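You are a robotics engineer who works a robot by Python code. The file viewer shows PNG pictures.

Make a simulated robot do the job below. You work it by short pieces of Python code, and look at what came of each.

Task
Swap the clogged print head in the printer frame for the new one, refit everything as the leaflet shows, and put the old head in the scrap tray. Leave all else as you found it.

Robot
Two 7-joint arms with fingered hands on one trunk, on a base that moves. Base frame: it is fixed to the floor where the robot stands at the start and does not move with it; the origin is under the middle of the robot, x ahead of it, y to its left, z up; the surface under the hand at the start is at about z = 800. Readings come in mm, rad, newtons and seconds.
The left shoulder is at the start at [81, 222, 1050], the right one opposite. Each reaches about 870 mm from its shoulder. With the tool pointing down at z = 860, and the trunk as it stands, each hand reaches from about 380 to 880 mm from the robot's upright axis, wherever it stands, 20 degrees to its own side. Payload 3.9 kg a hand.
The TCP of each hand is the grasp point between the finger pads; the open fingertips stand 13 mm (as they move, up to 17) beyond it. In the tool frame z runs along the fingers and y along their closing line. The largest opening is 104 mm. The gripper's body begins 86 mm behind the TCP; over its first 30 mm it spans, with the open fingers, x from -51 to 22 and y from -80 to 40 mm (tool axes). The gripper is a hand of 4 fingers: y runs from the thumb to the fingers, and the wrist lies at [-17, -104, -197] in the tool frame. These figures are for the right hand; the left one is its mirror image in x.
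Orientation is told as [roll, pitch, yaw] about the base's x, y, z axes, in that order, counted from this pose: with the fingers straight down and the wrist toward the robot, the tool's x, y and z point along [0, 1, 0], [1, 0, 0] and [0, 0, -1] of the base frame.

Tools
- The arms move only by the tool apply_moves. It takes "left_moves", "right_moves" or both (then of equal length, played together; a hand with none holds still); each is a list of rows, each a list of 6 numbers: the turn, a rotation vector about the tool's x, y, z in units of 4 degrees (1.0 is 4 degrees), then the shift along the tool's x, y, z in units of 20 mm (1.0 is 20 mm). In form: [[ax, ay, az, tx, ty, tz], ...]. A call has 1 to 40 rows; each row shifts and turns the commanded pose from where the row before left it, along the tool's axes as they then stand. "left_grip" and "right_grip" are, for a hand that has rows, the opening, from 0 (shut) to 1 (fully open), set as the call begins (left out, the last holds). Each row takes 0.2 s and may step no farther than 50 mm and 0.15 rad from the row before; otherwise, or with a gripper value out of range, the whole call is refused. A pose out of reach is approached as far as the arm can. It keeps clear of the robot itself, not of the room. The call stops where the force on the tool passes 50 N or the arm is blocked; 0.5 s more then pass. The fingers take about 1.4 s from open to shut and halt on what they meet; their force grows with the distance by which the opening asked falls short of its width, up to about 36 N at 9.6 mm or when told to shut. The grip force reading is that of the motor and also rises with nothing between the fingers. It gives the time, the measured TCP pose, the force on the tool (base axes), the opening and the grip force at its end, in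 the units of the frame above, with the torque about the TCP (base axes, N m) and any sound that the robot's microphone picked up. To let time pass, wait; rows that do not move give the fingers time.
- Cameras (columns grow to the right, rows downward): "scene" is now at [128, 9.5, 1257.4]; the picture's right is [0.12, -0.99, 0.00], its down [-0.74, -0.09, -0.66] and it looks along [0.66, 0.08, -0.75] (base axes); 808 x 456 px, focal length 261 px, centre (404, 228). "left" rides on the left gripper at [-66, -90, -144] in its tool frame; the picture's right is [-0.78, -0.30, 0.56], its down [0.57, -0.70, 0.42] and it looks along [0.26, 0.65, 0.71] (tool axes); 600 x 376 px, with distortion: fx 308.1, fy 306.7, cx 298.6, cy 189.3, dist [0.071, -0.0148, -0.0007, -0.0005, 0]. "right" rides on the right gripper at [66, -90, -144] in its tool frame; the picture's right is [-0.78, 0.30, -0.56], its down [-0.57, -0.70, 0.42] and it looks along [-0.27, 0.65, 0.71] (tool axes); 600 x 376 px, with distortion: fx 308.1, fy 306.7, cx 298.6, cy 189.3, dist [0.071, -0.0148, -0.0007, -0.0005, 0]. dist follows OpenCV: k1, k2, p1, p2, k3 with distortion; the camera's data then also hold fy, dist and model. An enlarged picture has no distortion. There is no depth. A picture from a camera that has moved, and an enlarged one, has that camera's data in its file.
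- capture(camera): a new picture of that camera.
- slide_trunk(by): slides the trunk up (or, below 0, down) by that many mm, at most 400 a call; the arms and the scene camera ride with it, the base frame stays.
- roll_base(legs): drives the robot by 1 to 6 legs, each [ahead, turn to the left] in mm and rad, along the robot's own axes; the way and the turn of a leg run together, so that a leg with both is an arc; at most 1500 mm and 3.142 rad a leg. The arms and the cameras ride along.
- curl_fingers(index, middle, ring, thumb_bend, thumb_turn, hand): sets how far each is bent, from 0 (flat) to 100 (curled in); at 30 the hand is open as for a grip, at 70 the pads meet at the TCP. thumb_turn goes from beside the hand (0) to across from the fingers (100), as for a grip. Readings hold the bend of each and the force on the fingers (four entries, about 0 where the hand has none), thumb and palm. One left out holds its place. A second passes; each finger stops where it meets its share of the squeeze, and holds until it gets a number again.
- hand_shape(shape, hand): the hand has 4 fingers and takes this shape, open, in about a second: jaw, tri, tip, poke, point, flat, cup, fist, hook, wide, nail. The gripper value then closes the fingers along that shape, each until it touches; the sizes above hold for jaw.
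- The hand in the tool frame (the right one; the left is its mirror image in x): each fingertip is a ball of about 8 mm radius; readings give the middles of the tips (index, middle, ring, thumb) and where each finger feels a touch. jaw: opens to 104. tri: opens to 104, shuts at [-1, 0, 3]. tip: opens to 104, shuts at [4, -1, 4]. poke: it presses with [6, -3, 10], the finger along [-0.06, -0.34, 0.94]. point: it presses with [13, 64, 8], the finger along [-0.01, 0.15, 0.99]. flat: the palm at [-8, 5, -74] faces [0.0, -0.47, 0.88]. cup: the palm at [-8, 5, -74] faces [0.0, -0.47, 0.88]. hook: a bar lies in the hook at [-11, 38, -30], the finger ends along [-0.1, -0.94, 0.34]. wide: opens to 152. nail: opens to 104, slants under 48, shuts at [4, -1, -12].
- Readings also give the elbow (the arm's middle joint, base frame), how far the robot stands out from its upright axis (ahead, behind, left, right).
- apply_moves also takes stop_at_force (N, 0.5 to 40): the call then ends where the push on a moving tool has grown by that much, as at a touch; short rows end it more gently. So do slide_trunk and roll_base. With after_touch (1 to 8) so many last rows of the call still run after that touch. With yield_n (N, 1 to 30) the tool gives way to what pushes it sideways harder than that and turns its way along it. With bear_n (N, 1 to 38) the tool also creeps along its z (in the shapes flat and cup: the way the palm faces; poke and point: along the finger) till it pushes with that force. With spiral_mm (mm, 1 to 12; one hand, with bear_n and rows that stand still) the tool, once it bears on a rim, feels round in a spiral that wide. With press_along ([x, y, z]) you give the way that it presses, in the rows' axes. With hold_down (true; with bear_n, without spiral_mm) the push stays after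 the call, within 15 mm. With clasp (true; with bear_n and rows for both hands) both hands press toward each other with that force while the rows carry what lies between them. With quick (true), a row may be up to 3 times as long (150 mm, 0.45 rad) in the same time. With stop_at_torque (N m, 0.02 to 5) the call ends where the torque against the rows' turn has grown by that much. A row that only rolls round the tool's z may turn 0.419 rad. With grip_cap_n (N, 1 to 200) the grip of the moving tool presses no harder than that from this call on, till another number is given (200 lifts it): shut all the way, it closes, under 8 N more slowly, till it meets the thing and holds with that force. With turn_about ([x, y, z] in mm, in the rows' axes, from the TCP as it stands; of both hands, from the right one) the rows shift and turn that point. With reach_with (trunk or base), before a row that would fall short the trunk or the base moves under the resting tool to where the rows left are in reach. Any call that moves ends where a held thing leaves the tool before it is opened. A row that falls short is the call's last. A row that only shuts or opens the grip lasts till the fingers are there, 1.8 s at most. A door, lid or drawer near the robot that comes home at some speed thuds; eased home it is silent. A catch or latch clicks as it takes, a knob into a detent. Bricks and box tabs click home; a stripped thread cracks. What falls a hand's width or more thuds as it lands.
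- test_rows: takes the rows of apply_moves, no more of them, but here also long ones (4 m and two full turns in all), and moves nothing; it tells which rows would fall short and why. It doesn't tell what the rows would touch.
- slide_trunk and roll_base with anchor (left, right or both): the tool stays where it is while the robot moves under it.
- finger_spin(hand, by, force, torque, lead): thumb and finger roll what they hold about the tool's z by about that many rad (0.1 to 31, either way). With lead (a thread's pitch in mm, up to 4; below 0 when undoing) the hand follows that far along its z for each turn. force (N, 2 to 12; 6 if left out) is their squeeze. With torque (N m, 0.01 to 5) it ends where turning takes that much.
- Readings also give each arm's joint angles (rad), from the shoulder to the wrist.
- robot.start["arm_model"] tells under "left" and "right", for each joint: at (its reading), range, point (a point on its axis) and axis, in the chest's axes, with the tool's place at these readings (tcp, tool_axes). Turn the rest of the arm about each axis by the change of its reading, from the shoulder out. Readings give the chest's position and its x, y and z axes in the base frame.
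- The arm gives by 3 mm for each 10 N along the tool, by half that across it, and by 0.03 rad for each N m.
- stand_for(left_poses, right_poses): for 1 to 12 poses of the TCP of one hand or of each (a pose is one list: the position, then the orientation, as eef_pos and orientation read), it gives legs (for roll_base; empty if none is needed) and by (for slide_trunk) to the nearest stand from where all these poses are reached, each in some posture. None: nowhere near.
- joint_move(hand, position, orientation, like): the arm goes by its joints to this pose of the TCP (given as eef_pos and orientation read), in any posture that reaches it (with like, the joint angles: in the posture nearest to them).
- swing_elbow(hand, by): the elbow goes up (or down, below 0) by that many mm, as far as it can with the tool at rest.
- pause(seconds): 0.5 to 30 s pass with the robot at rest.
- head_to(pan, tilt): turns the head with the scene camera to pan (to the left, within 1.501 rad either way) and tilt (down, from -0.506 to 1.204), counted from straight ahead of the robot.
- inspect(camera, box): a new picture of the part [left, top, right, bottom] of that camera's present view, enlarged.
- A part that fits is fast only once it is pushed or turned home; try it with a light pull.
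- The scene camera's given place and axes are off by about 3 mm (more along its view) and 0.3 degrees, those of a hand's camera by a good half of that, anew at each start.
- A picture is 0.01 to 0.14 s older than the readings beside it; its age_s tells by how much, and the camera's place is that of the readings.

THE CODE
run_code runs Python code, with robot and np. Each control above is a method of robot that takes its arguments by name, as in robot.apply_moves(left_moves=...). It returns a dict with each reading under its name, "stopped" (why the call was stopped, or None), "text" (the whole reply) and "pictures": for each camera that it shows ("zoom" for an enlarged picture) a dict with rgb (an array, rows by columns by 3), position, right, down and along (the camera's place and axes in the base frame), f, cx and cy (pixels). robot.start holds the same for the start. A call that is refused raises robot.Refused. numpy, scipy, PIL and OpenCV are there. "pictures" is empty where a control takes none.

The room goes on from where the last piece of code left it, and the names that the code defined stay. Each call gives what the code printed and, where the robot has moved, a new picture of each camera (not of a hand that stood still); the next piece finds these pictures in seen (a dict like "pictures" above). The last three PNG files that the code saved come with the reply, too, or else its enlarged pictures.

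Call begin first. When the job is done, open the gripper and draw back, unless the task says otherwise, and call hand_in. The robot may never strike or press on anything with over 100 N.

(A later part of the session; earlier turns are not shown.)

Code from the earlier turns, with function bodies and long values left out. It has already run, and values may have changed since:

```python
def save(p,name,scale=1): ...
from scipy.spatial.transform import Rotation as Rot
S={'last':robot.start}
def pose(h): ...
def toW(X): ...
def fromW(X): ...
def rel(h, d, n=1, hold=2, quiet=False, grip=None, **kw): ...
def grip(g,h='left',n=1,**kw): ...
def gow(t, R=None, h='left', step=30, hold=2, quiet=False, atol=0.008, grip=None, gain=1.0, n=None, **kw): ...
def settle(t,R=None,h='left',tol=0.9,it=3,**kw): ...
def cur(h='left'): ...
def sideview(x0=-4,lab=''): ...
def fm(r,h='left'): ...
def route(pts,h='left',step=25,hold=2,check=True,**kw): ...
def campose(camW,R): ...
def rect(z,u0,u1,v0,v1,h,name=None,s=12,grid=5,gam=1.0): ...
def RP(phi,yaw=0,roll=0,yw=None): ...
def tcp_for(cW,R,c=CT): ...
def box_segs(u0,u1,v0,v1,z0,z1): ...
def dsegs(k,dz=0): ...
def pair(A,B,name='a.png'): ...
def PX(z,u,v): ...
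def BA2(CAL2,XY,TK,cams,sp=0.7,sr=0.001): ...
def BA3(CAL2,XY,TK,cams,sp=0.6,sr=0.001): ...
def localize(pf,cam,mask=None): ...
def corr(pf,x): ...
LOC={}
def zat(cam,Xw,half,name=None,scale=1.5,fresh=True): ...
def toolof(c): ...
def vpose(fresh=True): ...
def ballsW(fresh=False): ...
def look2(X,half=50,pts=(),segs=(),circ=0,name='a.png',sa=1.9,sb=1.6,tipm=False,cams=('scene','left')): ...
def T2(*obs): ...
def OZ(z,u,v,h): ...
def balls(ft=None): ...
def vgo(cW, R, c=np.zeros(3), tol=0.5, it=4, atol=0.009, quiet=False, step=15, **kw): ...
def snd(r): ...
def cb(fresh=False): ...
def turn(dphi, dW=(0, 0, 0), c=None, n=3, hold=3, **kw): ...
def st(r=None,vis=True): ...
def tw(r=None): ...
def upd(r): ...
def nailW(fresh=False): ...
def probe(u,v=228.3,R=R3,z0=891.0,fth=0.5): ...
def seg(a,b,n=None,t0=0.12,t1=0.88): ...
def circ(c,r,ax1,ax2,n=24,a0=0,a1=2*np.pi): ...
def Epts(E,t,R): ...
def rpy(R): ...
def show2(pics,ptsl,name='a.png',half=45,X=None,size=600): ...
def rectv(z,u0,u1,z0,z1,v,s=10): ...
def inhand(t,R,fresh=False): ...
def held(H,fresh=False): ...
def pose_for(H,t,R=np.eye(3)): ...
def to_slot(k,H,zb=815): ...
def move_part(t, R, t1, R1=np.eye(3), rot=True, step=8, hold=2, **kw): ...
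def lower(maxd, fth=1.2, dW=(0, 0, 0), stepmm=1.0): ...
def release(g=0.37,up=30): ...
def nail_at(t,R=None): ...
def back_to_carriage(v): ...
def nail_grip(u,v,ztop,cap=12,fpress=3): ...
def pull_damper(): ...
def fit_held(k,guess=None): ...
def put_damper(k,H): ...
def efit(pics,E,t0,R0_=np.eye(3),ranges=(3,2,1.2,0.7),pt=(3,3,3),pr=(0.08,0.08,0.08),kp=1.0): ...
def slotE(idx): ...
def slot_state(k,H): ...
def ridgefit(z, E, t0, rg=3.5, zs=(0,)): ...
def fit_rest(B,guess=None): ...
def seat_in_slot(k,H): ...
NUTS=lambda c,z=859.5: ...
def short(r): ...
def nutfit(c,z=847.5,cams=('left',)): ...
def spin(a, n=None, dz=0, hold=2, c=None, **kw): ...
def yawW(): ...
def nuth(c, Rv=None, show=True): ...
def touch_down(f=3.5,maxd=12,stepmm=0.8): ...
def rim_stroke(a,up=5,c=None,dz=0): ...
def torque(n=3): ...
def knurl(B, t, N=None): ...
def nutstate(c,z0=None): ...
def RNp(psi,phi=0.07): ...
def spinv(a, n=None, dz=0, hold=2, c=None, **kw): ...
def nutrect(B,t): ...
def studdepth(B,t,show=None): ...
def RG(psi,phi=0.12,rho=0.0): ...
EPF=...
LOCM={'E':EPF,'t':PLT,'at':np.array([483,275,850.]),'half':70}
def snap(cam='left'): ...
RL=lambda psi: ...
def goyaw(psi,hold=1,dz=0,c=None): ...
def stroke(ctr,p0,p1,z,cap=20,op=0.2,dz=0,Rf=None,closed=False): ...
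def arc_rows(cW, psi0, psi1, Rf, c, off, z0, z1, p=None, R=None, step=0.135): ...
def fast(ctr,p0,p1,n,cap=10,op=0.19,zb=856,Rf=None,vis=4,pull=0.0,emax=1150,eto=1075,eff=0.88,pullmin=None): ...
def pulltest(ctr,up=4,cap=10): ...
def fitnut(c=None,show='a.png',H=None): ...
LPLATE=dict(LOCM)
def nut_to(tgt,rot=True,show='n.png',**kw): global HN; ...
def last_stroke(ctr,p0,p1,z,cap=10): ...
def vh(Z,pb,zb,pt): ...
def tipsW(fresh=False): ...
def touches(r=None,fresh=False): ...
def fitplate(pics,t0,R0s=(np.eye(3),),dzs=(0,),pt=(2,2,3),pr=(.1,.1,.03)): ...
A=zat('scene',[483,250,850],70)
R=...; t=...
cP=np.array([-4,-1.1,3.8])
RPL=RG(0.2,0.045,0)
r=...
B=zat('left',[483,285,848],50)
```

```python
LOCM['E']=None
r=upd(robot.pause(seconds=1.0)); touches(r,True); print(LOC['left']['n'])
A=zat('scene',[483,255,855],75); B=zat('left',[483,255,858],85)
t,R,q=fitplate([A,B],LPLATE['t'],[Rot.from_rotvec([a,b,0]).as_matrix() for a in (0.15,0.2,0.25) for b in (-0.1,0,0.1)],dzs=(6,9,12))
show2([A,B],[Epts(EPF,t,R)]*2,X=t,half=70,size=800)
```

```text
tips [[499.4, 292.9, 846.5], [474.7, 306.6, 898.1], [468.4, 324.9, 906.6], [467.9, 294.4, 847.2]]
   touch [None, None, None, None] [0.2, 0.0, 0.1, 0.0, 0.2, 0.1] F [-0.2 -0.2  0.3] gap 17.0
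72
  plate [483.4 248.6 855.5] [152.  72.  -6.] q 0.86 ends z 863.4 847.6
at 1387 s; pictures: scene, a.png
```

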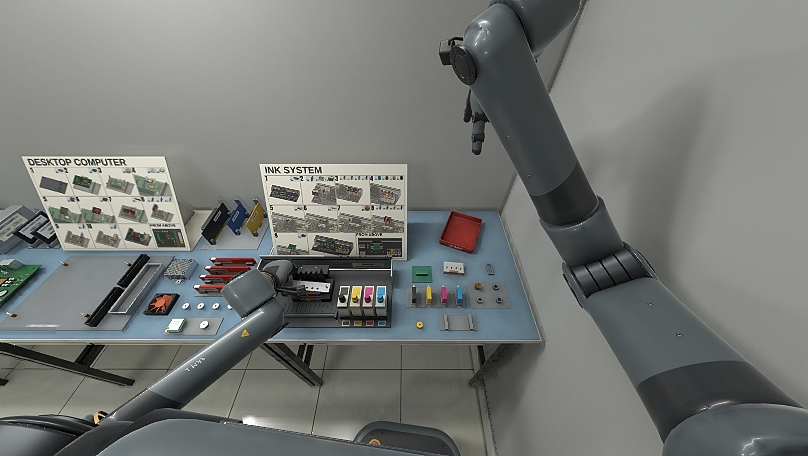

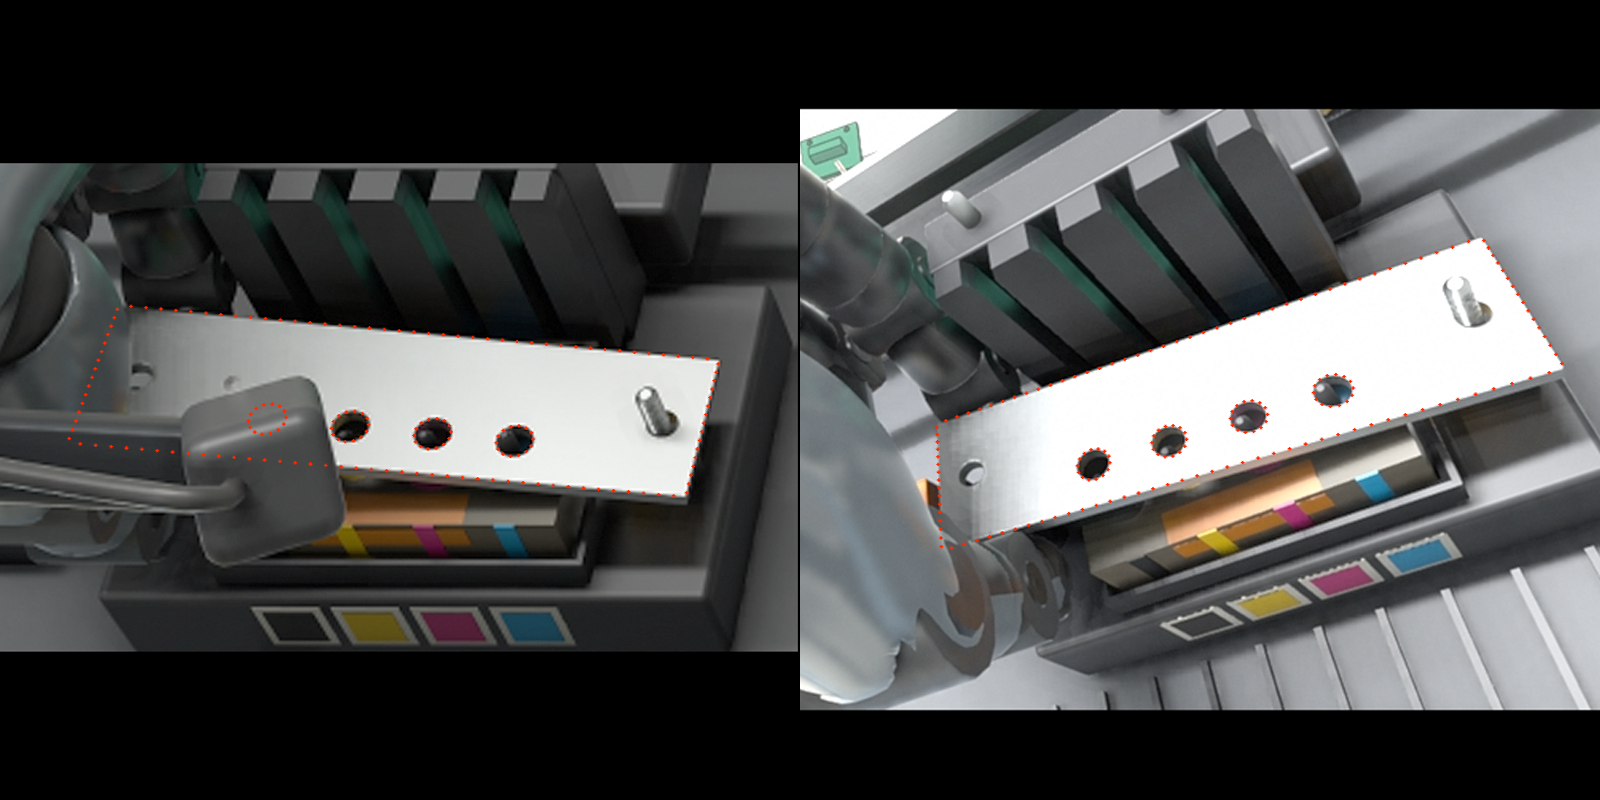

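```python
print('hole',(t+R@[0,45,-2]).round(1))
rel('left',[-0.5,1.2,-1.0],hold=2,quiet=True); r=rel('left',[0,0,-3.5],n=4,hold=3,stop_at_force=3); touches(r,True)
A=zat('scene',[483,255,855],75); B=zat('left',[483,255,858],85)
t,R,q=fitplate([A,B],LPLATE['t'],[Rot.from_rotvec([a,b,0]).as_matrix() for a in (0.08,0.11,0.14) for b in (-0.05,0.05)],dzs=(4,6,8))
print('hole',(t+R@[0,45,-2]).round(1))
B=zat('left',[483,290,858],35); save(B,'z.png',1.4)
```

```text
hole [484.  293.4 860.3]
l t1389.5 W [482.1 299.2 846.6] o(mrad) [ -2. -41. 207.] F [ 0.6 -0.5  0.7] gap 17.5 gF 0.1   
   tips [[498.9, 294.3, 841.9], [475.0, 309.1, 893.4], [467.1, 327.1, 901.1], [465.7, 295.7, 842.7]]
   touch [None, None, None, None] [0.2, 0.1, 0.0, 0.1, 0.3, 0.0] F [-0.4  0.  -0. ] gap 17.5
  plate [483.1 249.5 852.6] [90. 29. -7.] q 0.86 ends z 857.2 847.9
hole [483.5 294.5 854.6]
at 1390 s; pictures: scene, left, z.png
```

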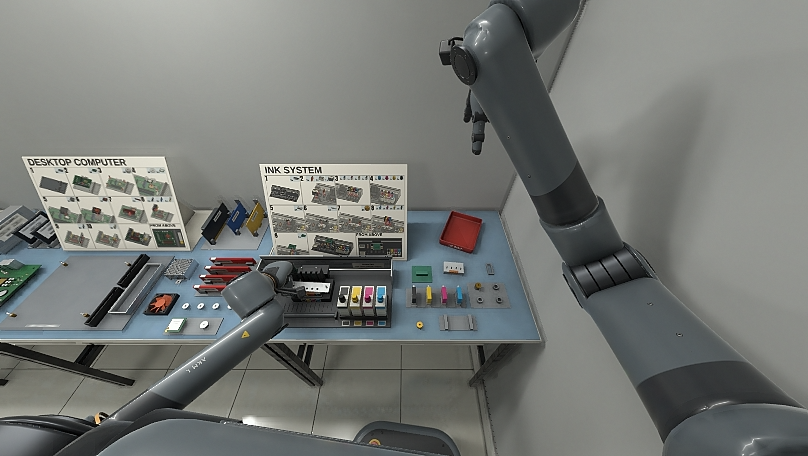

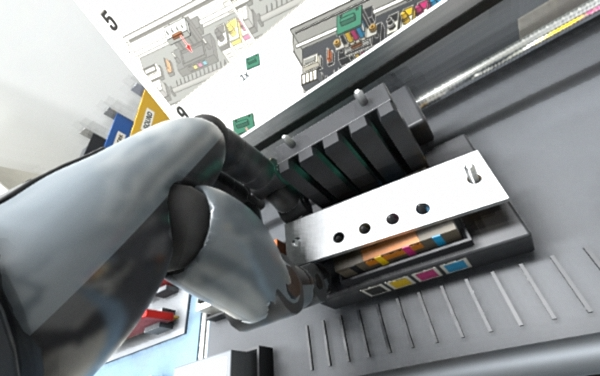

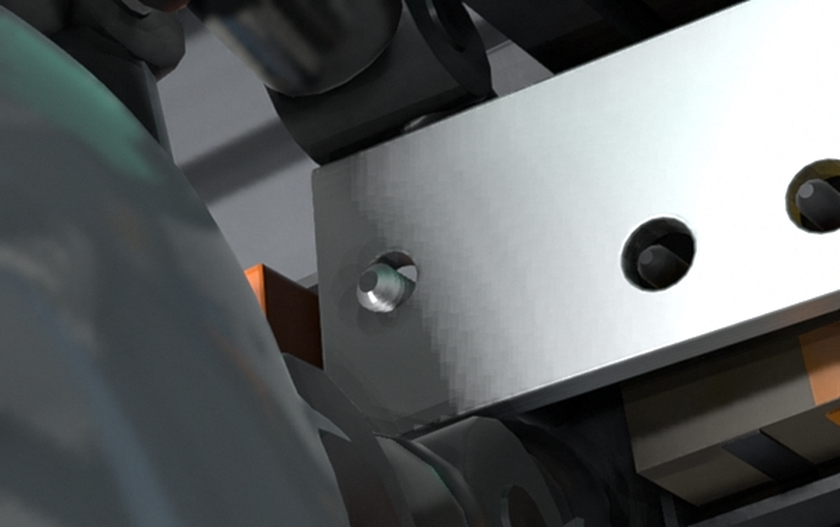

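```python
for g in (0.22,0.26,0.30,0.37):
    r=upd(robot.apply_moves(left_moves=[[0]*6]*2,left_grip=g)); print(g,r['left_finger_gap'],fm(r).round(1),snd(r))
rel('left',[0,0,40],n=6,hold=1)
A=zat('scene',[483,255,850],75); B=zat('left',[483,255,850],85)
t,R,q=fitplate([A,B],LPLATE['t'],dzs=(0,1)); print(LOC['left']['n'],LOC['scene']['n'])
r=upd(robot.hand_shape(shape='nail',hand='left')); r=grip(0.40,n=3); touches(r,True)
B=zat('left',cur()+[0,0,5],55); save(B,'z.png',1.6)
```

```text
0.22 22.5 [ 0.2  0.1 -0.2] []
0.26 26.2 [-0.   0.1  0.1] []
0.3 30.5 [-0.1  0.1  0.1] []
0.37 38.0 [-0.2 -0.   0.2] []
l t1394.5 W [482.8 297.7 885.5] o(mrad) [ -1. -44. 204.] F [ 0.  -0.6  1.2] gap 38.9 gF 0.1   
  plate [482.8 249.8 848.6] [-0.  7. -5.] q 0.91 ends z 848.5 848.6
164 291
l t1397.5 W [482.7 298.  885.2] o(mrad) [ -4. -41. 207.] F [-0.2 -0.3  0.2] gap 40.8 gF 0.0   
   tips [[510.8, 294.3, 897.3], [474.9, 307.4, 931.2], [467.3, 325.1, 939.4], [454.2, 293.0, 897.5]]
   touch [None, None, None, None] [0.1, 0.0, 0.1, 0.0, 0.0, 0.0] F [-0.2  0.1 -0.2] gap 40.8
at 1398 s; pictures: scene, left, z.png
```

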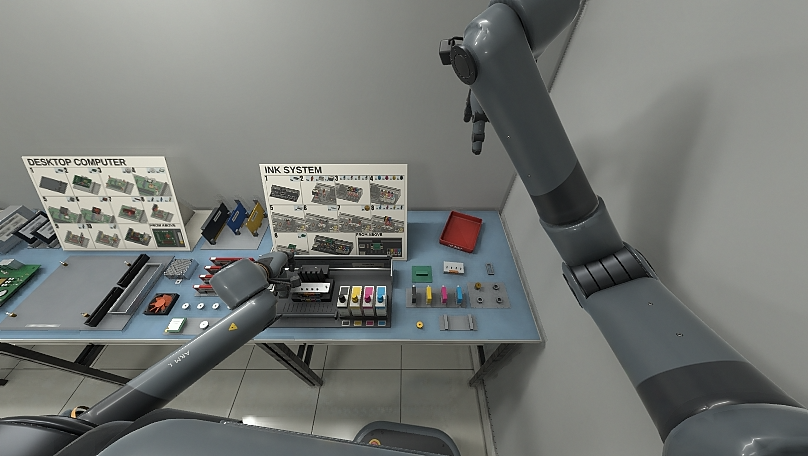

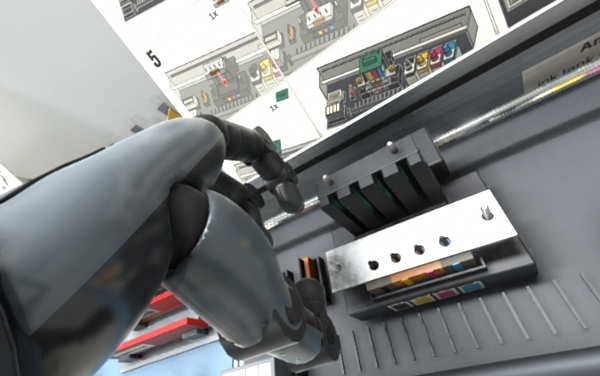

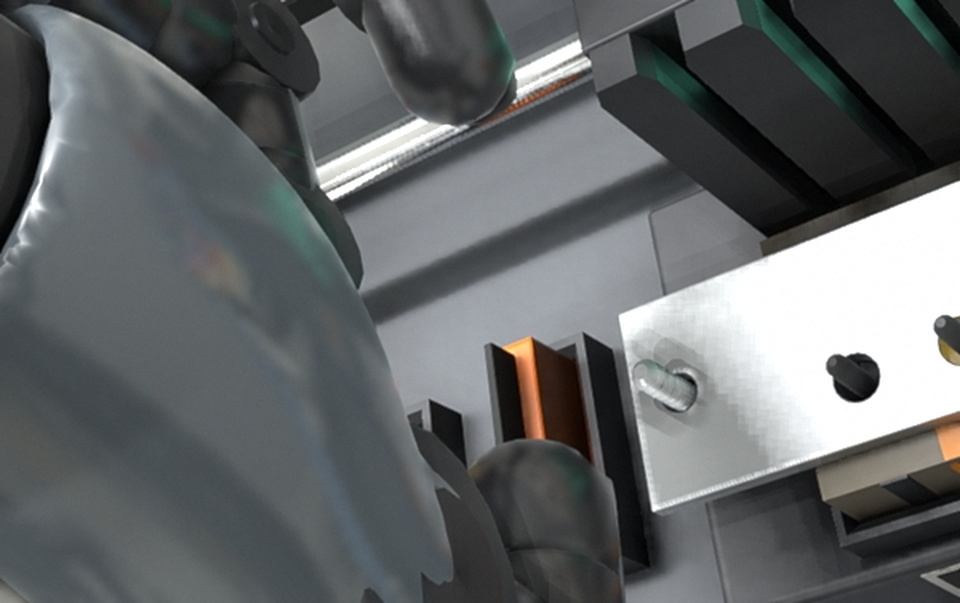

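```python
PT=np.array([482.85,249.8,848.6]); LOCM.update(LPLATE); LOCM['t']=PT.copy()
r=grip(0.12,n=3); ft=np.array(r['left_fingertips']); print(ft[[0,3]])
cQ=(ft[0]+ft[3])/2; RPN=RG(0.2,0.02,0)
vgo([482.85,290.5,866],RPN,c=cQ,it=2,stop_at_force=2,step=4); touches()
for i in range(10):
    r=rel('left',[0,0,-1.0],hold=3,quiet=True)
    if max(r['left_finger forces'][0],r['left_finger forces'][4])>0.6 or fm(r)[2]>1:
        touches(r,True); print(r['left_touch'],r['left_fingertips'][0],r['left_fingertips'][3])
        if fm(r)[2]>3: break
B=zat('left',[483,290,853],35); save(B,'z.png',1.6)
```

```text
l t1399.3 W [482.7 298.  885.2] o(mrad) [ -4. -41. 207.] F [-0.7 -0.3 -0.2] gap 12.3 gF 0.1   
[[ -8.   13.4 -12.2]
 [ -1.4 -15.2 -13.2]]
vgo it 2 err [0.73 0.25 0.89] ang [-3.  5.  3.] n 75 F [-0.1 -0.7  0. ]
   tips [[496.8, 289.8, 865.0], [475.1, 305.0, 897.5], [467.8, 322.2, 906.6], [467.4, 290.7, 865.3]]
   touch [None, None, None, None] [0.0, 0.0, 0.0, 0.0, 0.0, 0.0] F [-0.   0.8  0.2] gap 12.3
   tips [[497.7, 289.6, 857.9], [476.0, 304.8, 890.5], [468.8, 322.0, 899.6], [468.3, 290.5, 858.2]]
   touch [None, None, None, [475.3, 286.6, 849.6]] [0.1, 0.1, 0.0, 0.0, 0.6, 0.0] F [-0.2  0.   1.3] gap 12.3
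[None, None, None, [-6.6, -9.3, -4.4]] [-8.0, 13.4, -12.2] [-1.4, -15.2, -13.2]
   tips [[497.8, 289.4, 856.9], [476.1, 304.6, 889.5], [468.8, 321.8, 898.5], [468.1, 291.7, 858.3]]
   touch [None, None, None, [474.8, 287.8, 848.6]] [0.1, 0.0, 0.0, 0.0, 1.5, 0.0] F [0.3 0.1 1.6] gap 12.4
[None, None, None, [-5.1, -9.7, -4.5]] [-8.0, 13.4, -12.2] [0.0, -15.2, -14.3]
   tips [[498.0, 289.6, 856.9], [476.2, 304.8, 889.4], [469.0, 322.0, 898.5], [468.1, 292.1, 857.2]]
   touch [None, None, None, [473.7, 287.4, 849.0]] [0.1, 0.0, 0.1, 0.0, 2.6, 0.1] F [-0.1 -0.   2.8] gap 12.4
[None, None, None, [-5.4, -11.0, -5.0]] [-8.0, 13.4, -12.2] [0.3, -15.4, -13.3]
at 1412 s; pictures: scene, left, z.png
```

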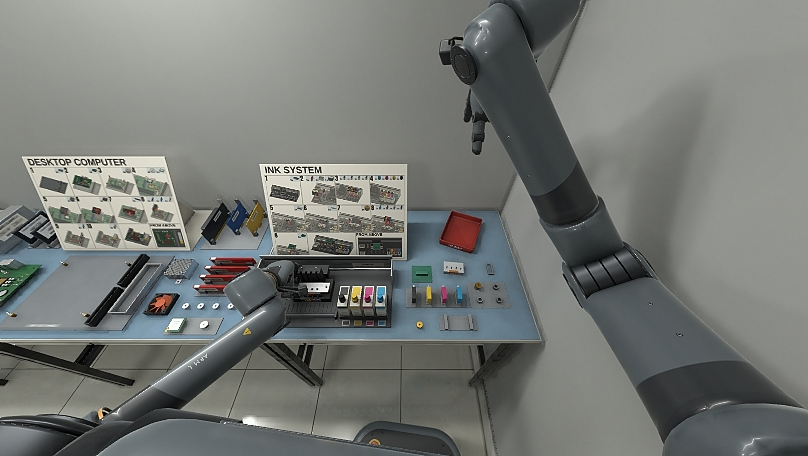

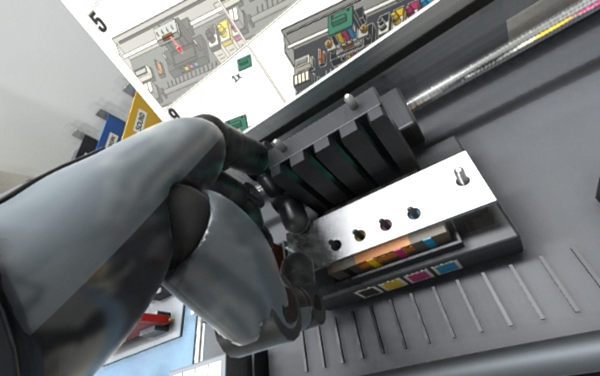

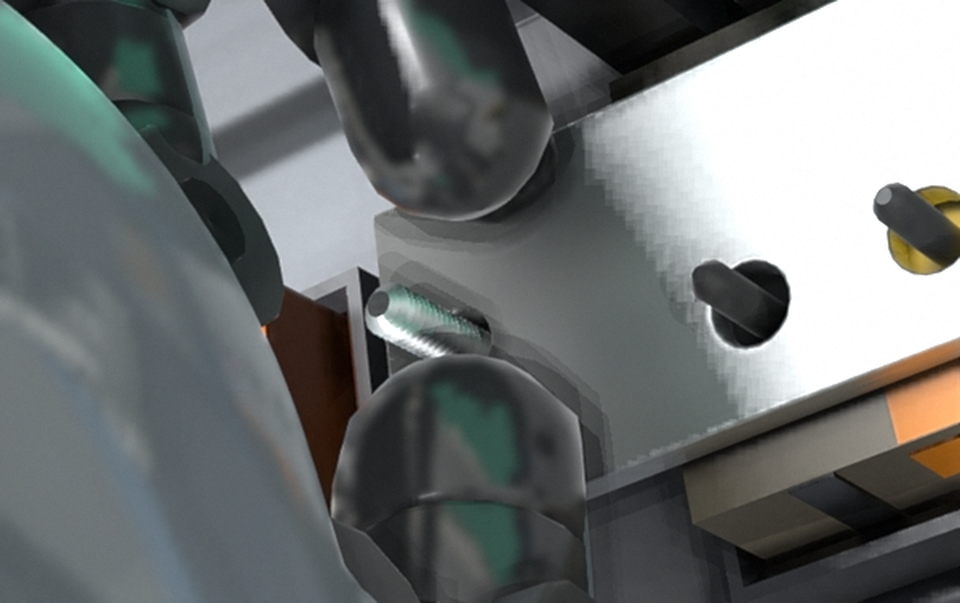

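```python
rel('left',[0,0,6],n=2,hold=1,quiet=True)
r=grip(0.32,n=3); ft=np.array(r['left_fingertips']); print(ft[[0,3]])
cQ=np.array([-4.9,-0.6,-12.5]); RPN=RG(0.19,0.02,0)
for z in (860,853.3):
    vgo([482.85,292.0,z],RPN,c=cQ,it=2,stop_at_force=2.5,step=3); touches()
    if S['last']['stopped'] or np.linalg.norm(fm(S['last']))>2.5: break
else:
    r=grip(0.27,n=2,grip_cap_n=5); touches(r,True)
    r=grip(0.15,n=4,grip_cap_n=5); touches(r,True)
B=zat('left',[483,285,850],45); save(B,'z.png',1.6)
```

```text
l t1413.5 W [482.8 294.2 849.5] o(mrad) [  2. -25. 197.] F [-0.6  0.3 -0.2] gap 32.7 gF 0.1   
[[ -9.1  22.9 -12.1]
 [ -0.3 -25.5 -13.2]]
vgo it 1 err [ 0.11  0.03 -0.43] ang [-3. -5.  3.] n 73 F [-0.6  0.7  0.5]
   tips [[506.6, 292.2, 860.4], [475.8, 306.9, 893.1], [468.8, 324.2, 902.3], [457.4, 291.8, 860.8]]
   touch [None, None, None, None] [0.0, 0.1, 0.1, 0.0, 0.0, 0.0] F [-0.1 -0.2  0. ] gap 32.7
STOP stopped in row 4 (left hand): the force on the tool changed by as much as was asked; the commanded pose now lies on the row's line, as far along as the tool got
vgo it 0 err [ 0.1   0.06 -7.09] ang [-3. -5.  2.] n 67 F [-0.1  0.3  0.8]
   tips [[506.6, 292.2, 860.3], [475.8, 306.9, 893.1], [468.8, 324.1, 902.2], [457.4, 291.8, 860.7]]
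   touch [[522.5, 290.2, 857.3], None, None, None] [0.7, 0.0, 0.0, 0.0, 0.0, 0.1] F [-0.1  0.3  0.8] gap 32.7
at 1416 s; pictures: scene, left, z.png
```

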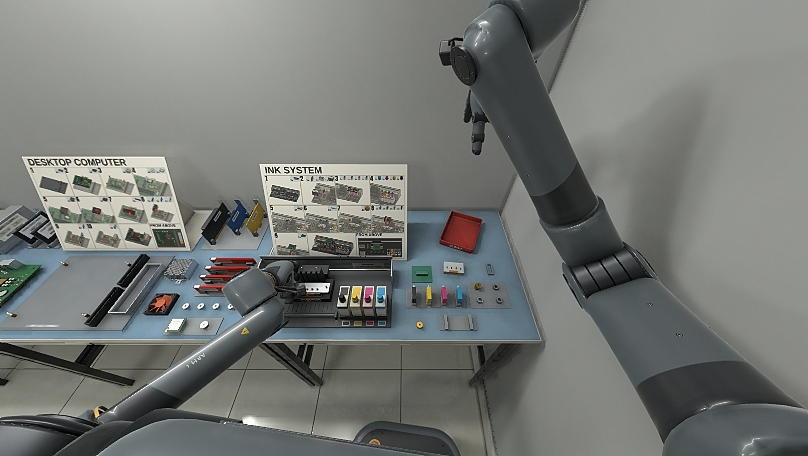

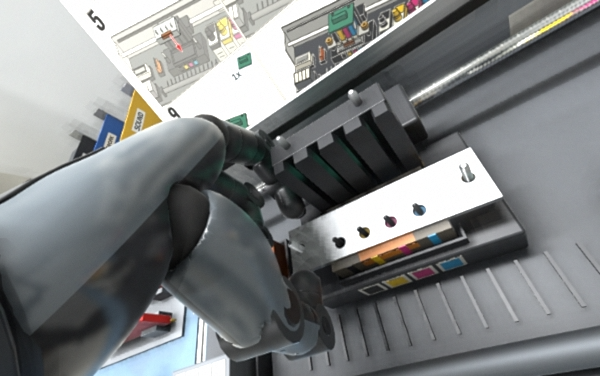

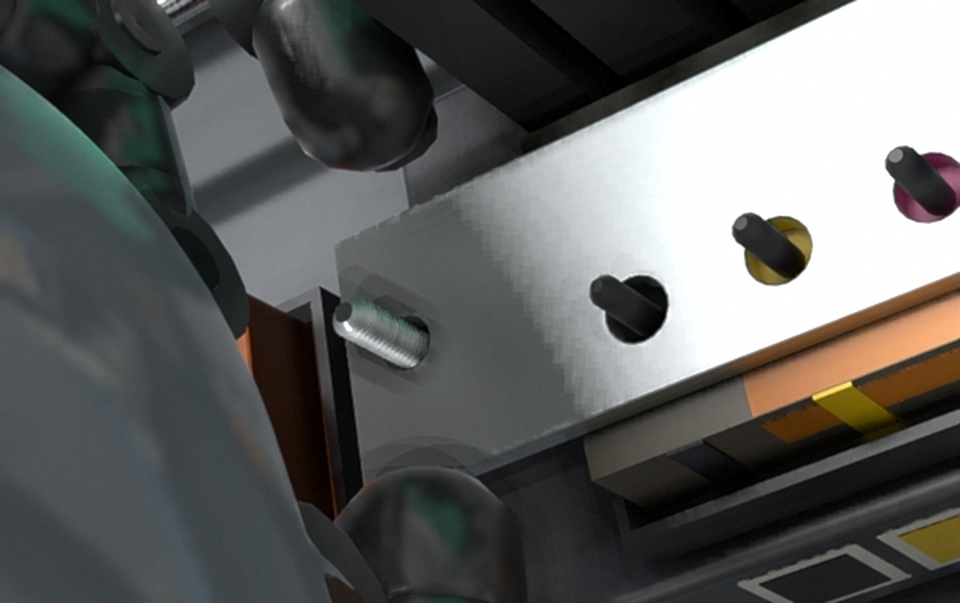

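```python
rel('left',[0,0,50],n=6,hold=0,quiet=True); rel('left',[-10,45,20],n=4,hold=2)
A=zat('scene',[515,255,855],75); A['scale']=1.6; save(A,'s.png',1.6); B=zat('left',[520,260,855],70); B['scale']=1.8; save(B,'z.png',1.8); print(LOC['left']['n'])
```

```text
l t1418.5 W [472.7 340.8 914.3] o(mrad) [  7. -15. 187.] F [-0.7 -0.4  0. ] gap 32.7 gF 0.0   
135
at 1419 s; pictures: scene, left, s.png, z.png
```

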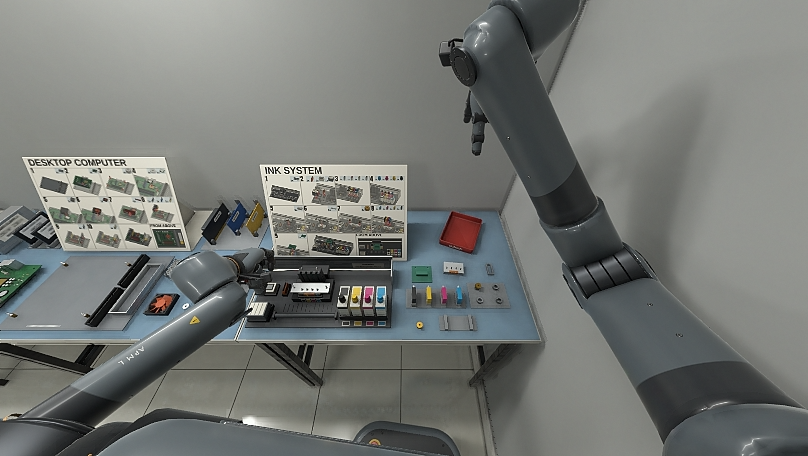

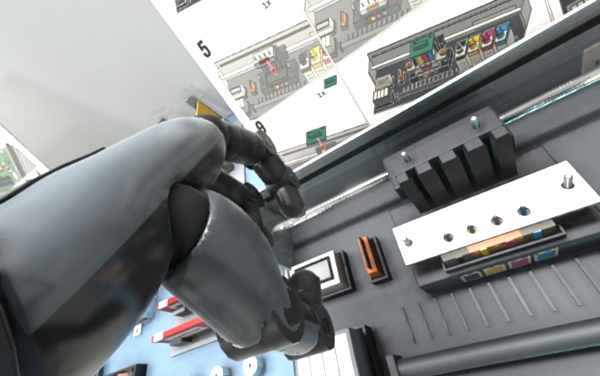

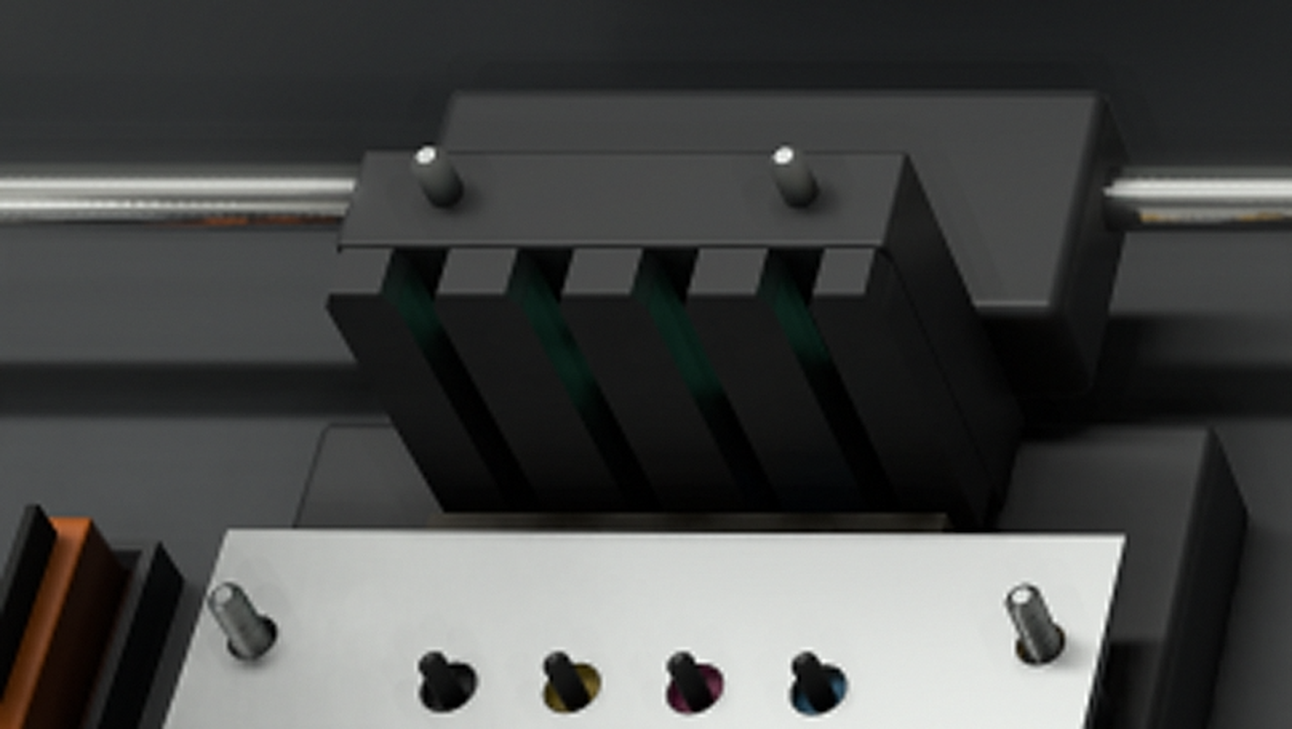

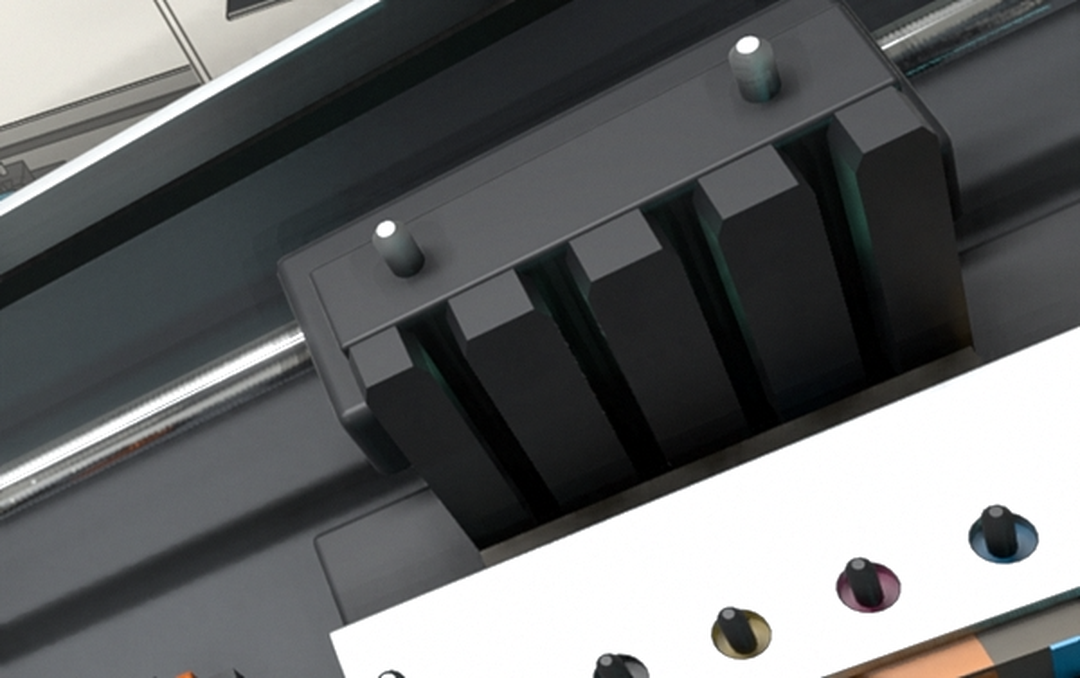

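```python
X,e=T2((A,454,93),(B,279,262)); print('block rear left',X.round(1),e)
h=X[2]; print('front left',OZ(B,343,415,h).round(1),'front right',OZ(A,1053,308,h).round(1),'rear right',OZ(A,1099,93,h).round(1))
print('wall',T2((A,328,296),(B,367,388))[0].round(1),T2((A,364,153),(B,311,272))[0].round(1),'base',T2((A,326,426),(B,315,538))[0].round(1))
for hh in (840,845,850,855): print('rod',hh,OZ(A,200,200,hh).round(1),OZ(B,150,423,hh).round(1))
```

```text
block rear left [553.9 288.8 852.5] [0.01, 0.01]
front left [524.7 288.7 852.5] front right [524.  210.6 852.5] rear right [554.  210.9 852.5]
wall [504.1 279.8 887.7] [522.1 280.4 888.6] base [522.2 303.1 828.3]
rod 840 [546.7 321.5 840. ] [546.6 318.7 840. ]
rod 845 [543.5 319.  845. ] [543.1 317.3 845. ]
rod 850 [540.3 316.5 850. ] [539.6 315.9 850. ]
rod 855 [537.1 314.  855. ] [536.1 314.5 855. ]
at 1419 s; pictures: none, as the robot has not moved
```

```python
RPN=RG(0.25,0.02,0)
route([(tcp_for([482.85,294.5,900],RPN,cQ),RPN)],step=15)
for z in (870,860,853.4):
    vgo([482.85,294.5,z],RPN,c=cQ,it=2,stop_at_force=2.5,step=3 if z<865 else 8); touches(None,True)
    if S['last']['stopped'] or np.linalg.norm(fm(S['last']))>2.5: break
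B=zat('left',[483,285,850],45); save(B,'z.png',1.6)
```

```text
l t1419.9 W [483.6 300.  886.7] o(mrad) [  2. -23. 254.] F [ 0.1  0.1 -0.3] gap 32.7 gF 0.1   
  elbow [9.3, 442.8, 1110.9] [-0.342, 0.915, -0.298, 2.164, 0.103, -1.077, 1.094]
vgo it 2 err [ 0.4 -0.3  0.6] ang [-1.  3. -1.] n 78 F [0.5 0.2 0.4]
   tips [[506.2, 296.5, 869.6], [474.2, 309.3, 902.1], [466.1, 326.1, 911.1], [457.1, 293.0, 869.6]]
   touch [None, None, None, None] [0.0, 0.0, 0.1, 0.0, 0.0, 0.0] F [-0.1  0.  -0.2] gap 32.7
vgo it 1 err [0.23 0.25 0.12] ang [-1.  2. -0.] n 55 F [-0.5 -0.2  0. ]
   tips [[506.5, 296.0, 860.0], [474.6, 308.8, 892.5], [466.5, 325.6, 901.5], [457.4, 292.5, 860.0]]
   touch [None, None, None, None] [0.0, 0.1, 0.0, 0.0, 0.0, 0.0] F [-0.  0. -0.] gap 32.7
vgo it 2 err [0.25 0.4  0.27] ang [-1.  3. -1.] n 42 F [0.1 0.3 0.2]
   tips [[506.4, 295.8, 853.5], [474.5, 308.5, 886.0], [466.3, 325.3, 895.0], [457.3, 292.3, 853.5]]
   touch [None, None, None, None] [0.1, 0.0, 0.0, 0.1, 0.0, 0.0] F [ 0.1  0.2 -0.2] gap 32.7
at 1426 s; pictures: scene, left, z.png
```

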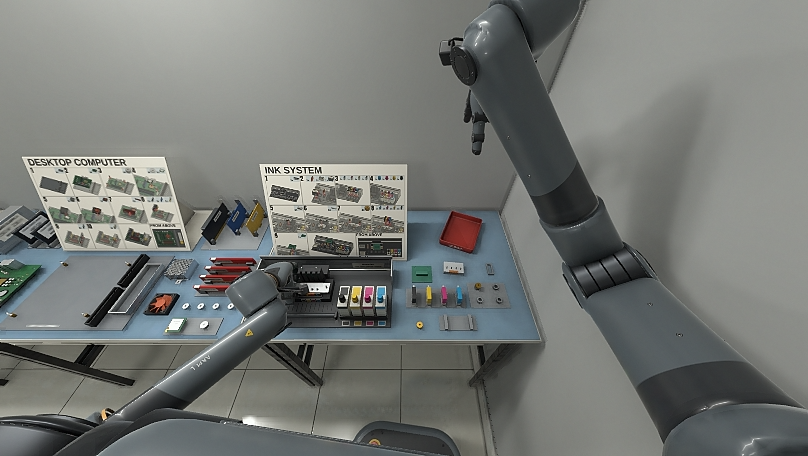

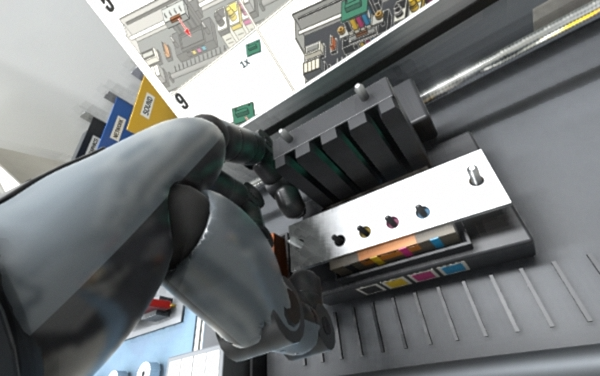

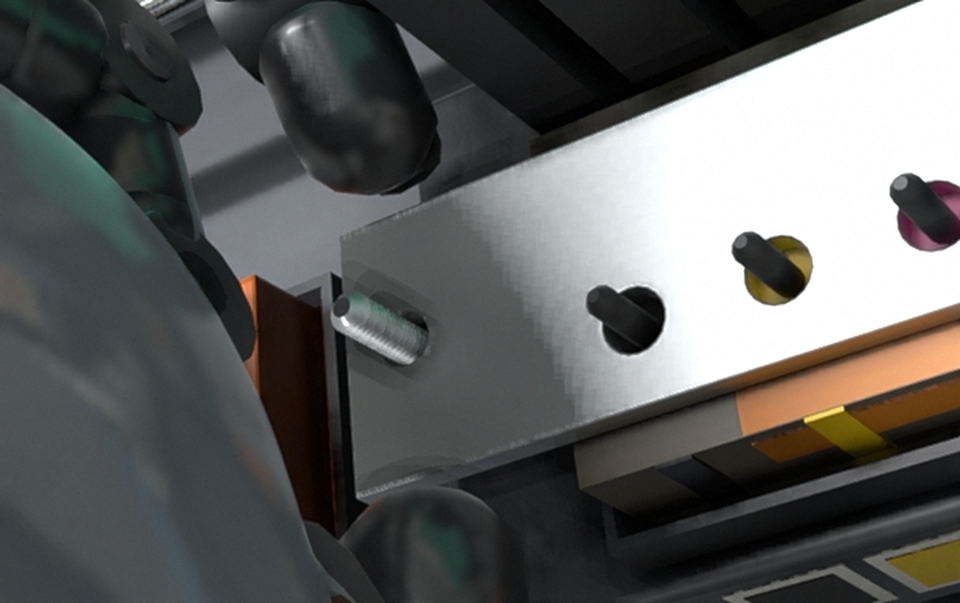

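```python
rel('left',[0.8,0,-0.5],hold=1,quiet=True)
r=grip(0.27,n=2,grip_cap_n=5); touches(r,True)
r=grip(0.19,n=4,grip_cap_n=5); LOCM['E']=None; touches(r,True)
A=zat('scene',[483,255,850],75); B=zat('left',[483,255,850],85); print(LOC['left']['n'])
t,R,q=fitplate([B],PT,[Rot.from_rotvec([a,0,0]).as_matrix() for a in (0,0.03)],dzs=(0,1.5))
B=zat('left',[483,285,850],45); save(B,'z.png',1.6)
```

```text
l t1427.6 W [483.  299.2 840. ] o(mrad) [  2. -20. 252.] F [-1.  -0.5  0.1] gap 27.4 gF 0.1   
   tips [[505.5, 295.3, 853.6], [476.1, 308.4, 886.5], [467.5, 325.4, 894.8], [460.9, 293.3, 852.8]]
   touch [None, None, None, None] [0.0, 0.1, 0.0, 0.0, 0.0, 0.1] F [ 0.2 -0.1  0. ] gap 27.4
l t1429.2 W [483.  299.1 840.3] o(mrad) [  2. -20. 252.] F [0.1 0.5 0.5] gap 23.7 gF 4.8   
   tips [[502.5, 294.7, 852.7], [476.6, 309.0, 896.2], [469.1, 326.0, 903.2], [463.4, 293.6, 855.3]]
   touch [[497.4, 296.3, 847.9], None, None, [469.6, 293.6, 848.3]] [5.3, 0.0, 0.1, 0.0, 4.5, 0.0] F [-0.1 -0.1  0.1] gap 23.7
42
  plate [482.7 249.7 848.7] [ -1.  -3. -12.] q 0.93 ends z 848.6 848.7
at 1429 s; pictures: scene, left, z.png
```

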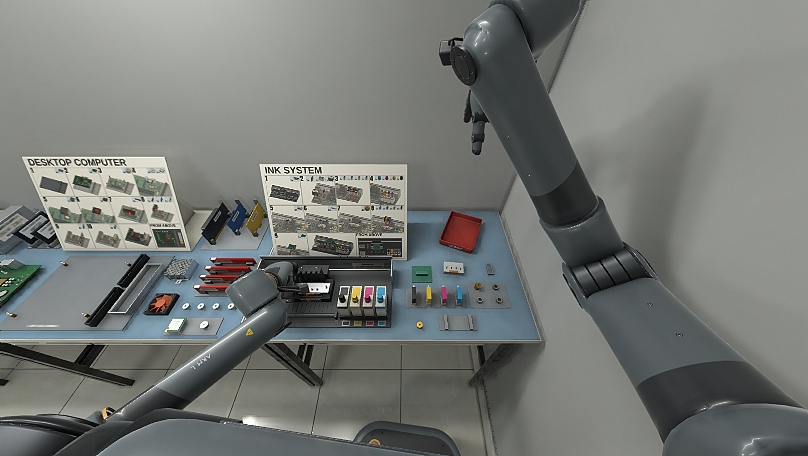

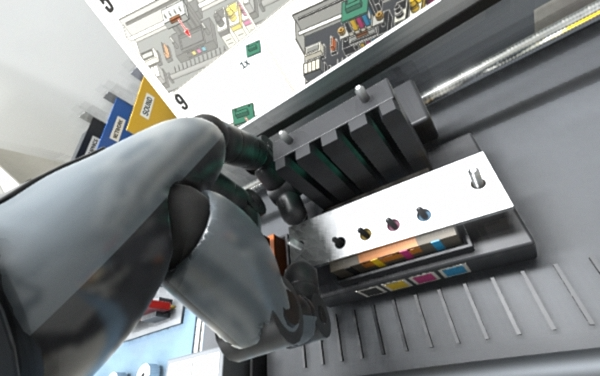

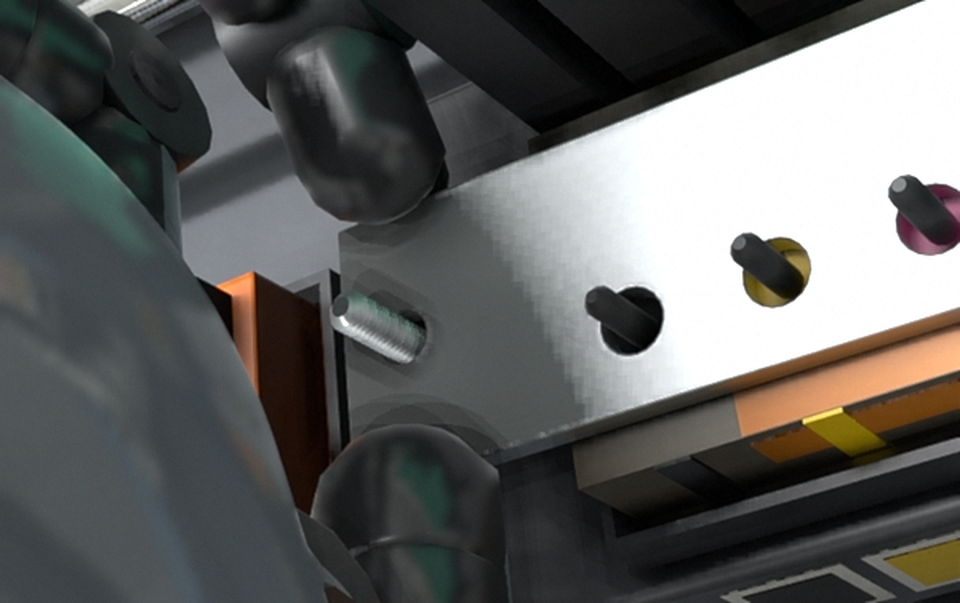

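```python
def pl(show=None):
    global t,R
    B=zat('left',t,85); t,R,q=fitplate([B],t,[R,Rot.from_rotvec([0.03,0,0]).as_matrix()@R],dzs=(0,1.5,3)); 
    if show: show2([B],[Epts(EPF,t,R)],X=t,half=65,size=800,name=show)
    return t,R
r=grip(0.12,n=3,grip_cap_n=12); touches(r,True); pl()
for i in range(3):
    r=rel('left',[0,0,1.5],hold=3,quiet=True); touches(r,True); pl()
    if fm(r)[2]<-3 or r['stopped']: break
B=zat('left',[483,285,850],45); save(B,'z.png',1.6)
```

```text
l t1430.0 W [483.  299.1 840.3] o(mrad) [  2. -20. 252.] F [0.1 0.3 1.8] gap 23.4 gF 4.9   
   tips [[502.5, 294.7, 852.7], [476.1, 308.3, 892.6], [469.1, 326.5, 900.2], [463.4, 293.6, 855.3]]
   touch [[498.0, 296.3, 848.2], None, None, [470.2, 292.6, 847.8]] [5.4, 0.0, 0.0, 0.1, 4.6, 0.0] F [-0.2 -0.1  0.8] gap 23.4
  plate [482.7 249.7 849. ] [ -6.  -1. -14.] q 0.92 ends z 848.7 849.2
   tips [[502.6, 295.0, 853.3], [476.2, 308.7, 893.2], [468.2, 327.1, 900.4], [463.6, 294.0, 855.9]]
   touch [[497.8, 296.9, 849.2], None, None, [470.1, 294.0, 848.2]] [5.0, 0.1, 0.0, 0.0, 4.7, 0.1] F [-0.   0.1 -0.1] gap 23.4
  plate [482.5 250.  849.2] [  9.  -5. -14.] q 0.87 ends z 849.7 848.7
   tips [[502.7, 295.1, 855.0], [476.2, 308.7, 894.8], [468.3, 327.1, 902.0], [463.6, 294.1, 857.5]]
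   touch [[497.5, 296.0, 850.9], None, None, [470.5, 294.0, 849.7]] [4.9, 0.1, 0.1, 0.0, 5.0, 0.0] F [-0.1 -0.2 -0.2] gap 23.4
  plate [482.4 250.1 850. ] [ 40.  -4. -11.] q 0.92 ends z 852.1 847.9
   tips [[502.8, 295.1, 856.5], [476.4, 308.8, 896.4], [468.4, 327.2, 903.6], [464.4, 293.9, 857.3]]
   touch [[498.3, 296.1, 852.6], None, None, [470.8, 293.8, 851.0]] [4.9, 0.1, 0.0, 0.1, 5.6, 0.0] F [-0.1 -0.  -0.2] gap 23.4
  plate [482.7 250.2 850.5] [ 43.  -7. -19.] q 0.97 ends z 852.7 848.2
at 1433 s; pictures: scene, left, z.png
```

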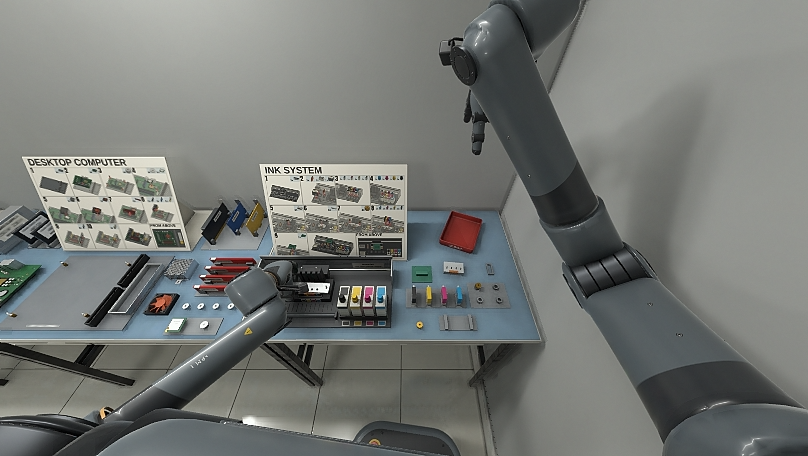

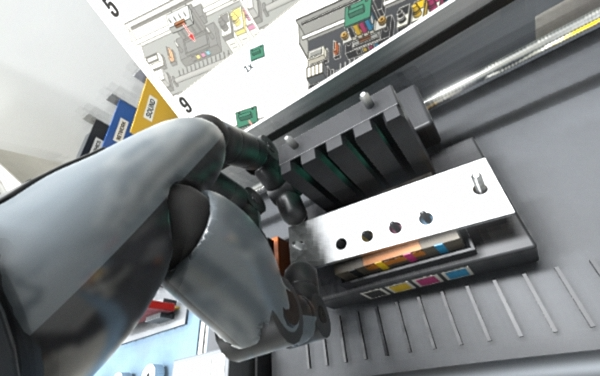

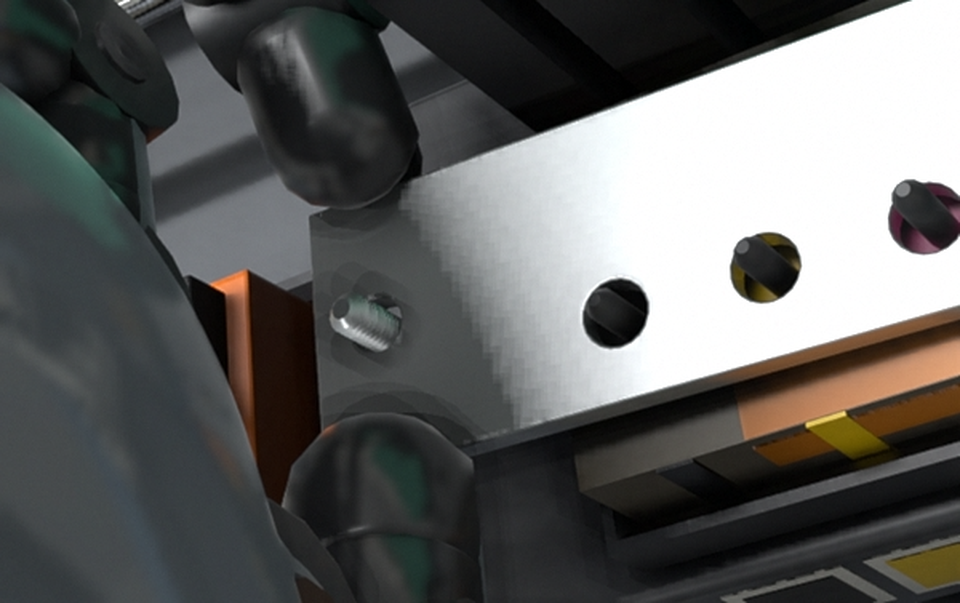

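```python
def rollW(a,c,dW=(0,0,0),axis=(1,0,0),hold=3,n=1,**kw):
    p,R_=pose('left'); ax=R_.T@fromW(axis); d=R_.T@fromW(dW)
    return upd(robot.apply_moves(left_moves=[list(ax*a/n/np.radians(4))+list(d/n/20)]*n+[[0]*6]*hold,turn_about=list(c),**kw))
cC=cQ+[0,0,5.5]
for i in range(5):
    r=rollW(-0.045,cC); touches(r,True); pl(); print('   T',toW(r['left_wrist_torque']).round(3),LOC['left']['n'],r['stopped'])
    if np.linalg.norm(fm(r))>4 or r['stopped'] or (t+R@[0,-52,0])[2]>852: break
B=zat('left',[483,285,850],45); save(B,'z.png',1.6)
```

```text
tips [[502.8, 295.4, 857.3], [476.4, 310.9, 896.4], [468.4, 329.6, 902.8], [464.3, 294.2, 858.1]]
   touch [[497.3, 296.0, 852.4], None, None, [469.9, 293.9, 851.7]] [5.4, 0.0, 0.1, 0.0, 7.3, 0.0] F [-0.8  0.4 -0.7] gap 23.4
  plate [482.5 250.3 851.1] [ 55. -10. -18.] q 0.89 ends z 853.9 848.3
   T [ 0.01 -0.02  0.02] 65 None
   tips [[503.1, 295.1, 857.1], [476.5, 311.9, 897.2], [469.3, 330.7, 903.1], [464.7, 294.0, 858.0]]
   touch [[497.9, 295.8, 851.9], None, None, [469.3, 292.7, 851.9]] [9.2, 0.0, 0.1, 0.0, 12.0, 0.1] F [-0.4 -0.1 -0.7] gap 22.0
  plate [482.7 249.9 850.5] [ 49.   1. -18.] q 0.93 ends z 853.1 847.9
   T [0.04 0.01 0.03] 59 None
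   tips [[502.9, 295.2, 856.8], [477.9, 315.0, 895.5], [468.3, 332.9, 900.5], [464.1, 294.5, 858.0]]
   touch [[498.0, 295.7, 851.5], None, None, [469.7, 292.3, 851.3]] [7.7, 0.0, 0.0, 0.0, 13.3, 0.1] F [ 0.2  0.  -0.5] gap 21.1
  plate [483.3 249.8 851.5] [14. 16.  4.] q 0.95 ends z 852.3 850.8
   T [0.03 0.02 0.01] 55 None
   tips [[503.4, 296.5, 856.9], [476.6, 318.2, 897.7], [469.8, 337.0, 902.4], [464.5, 295.1, 857.7]]
   touch [[498.1, 296.0, 851.1], None, None, [469.8, 294.6, 852.2]] [12.5, 0.0, 0.1, 0.0, 16.6, 0.1] F [-0.  -0.7 -0.8] gap 21.8
  plate [482.8 250.6 852.8] [-17.  -1. -15.] q 0.93 ends z 851.9 853.7
   T [0.03 0.01 0.02] 58 None
at 1437 s; pictures: scene, left, z.png
```

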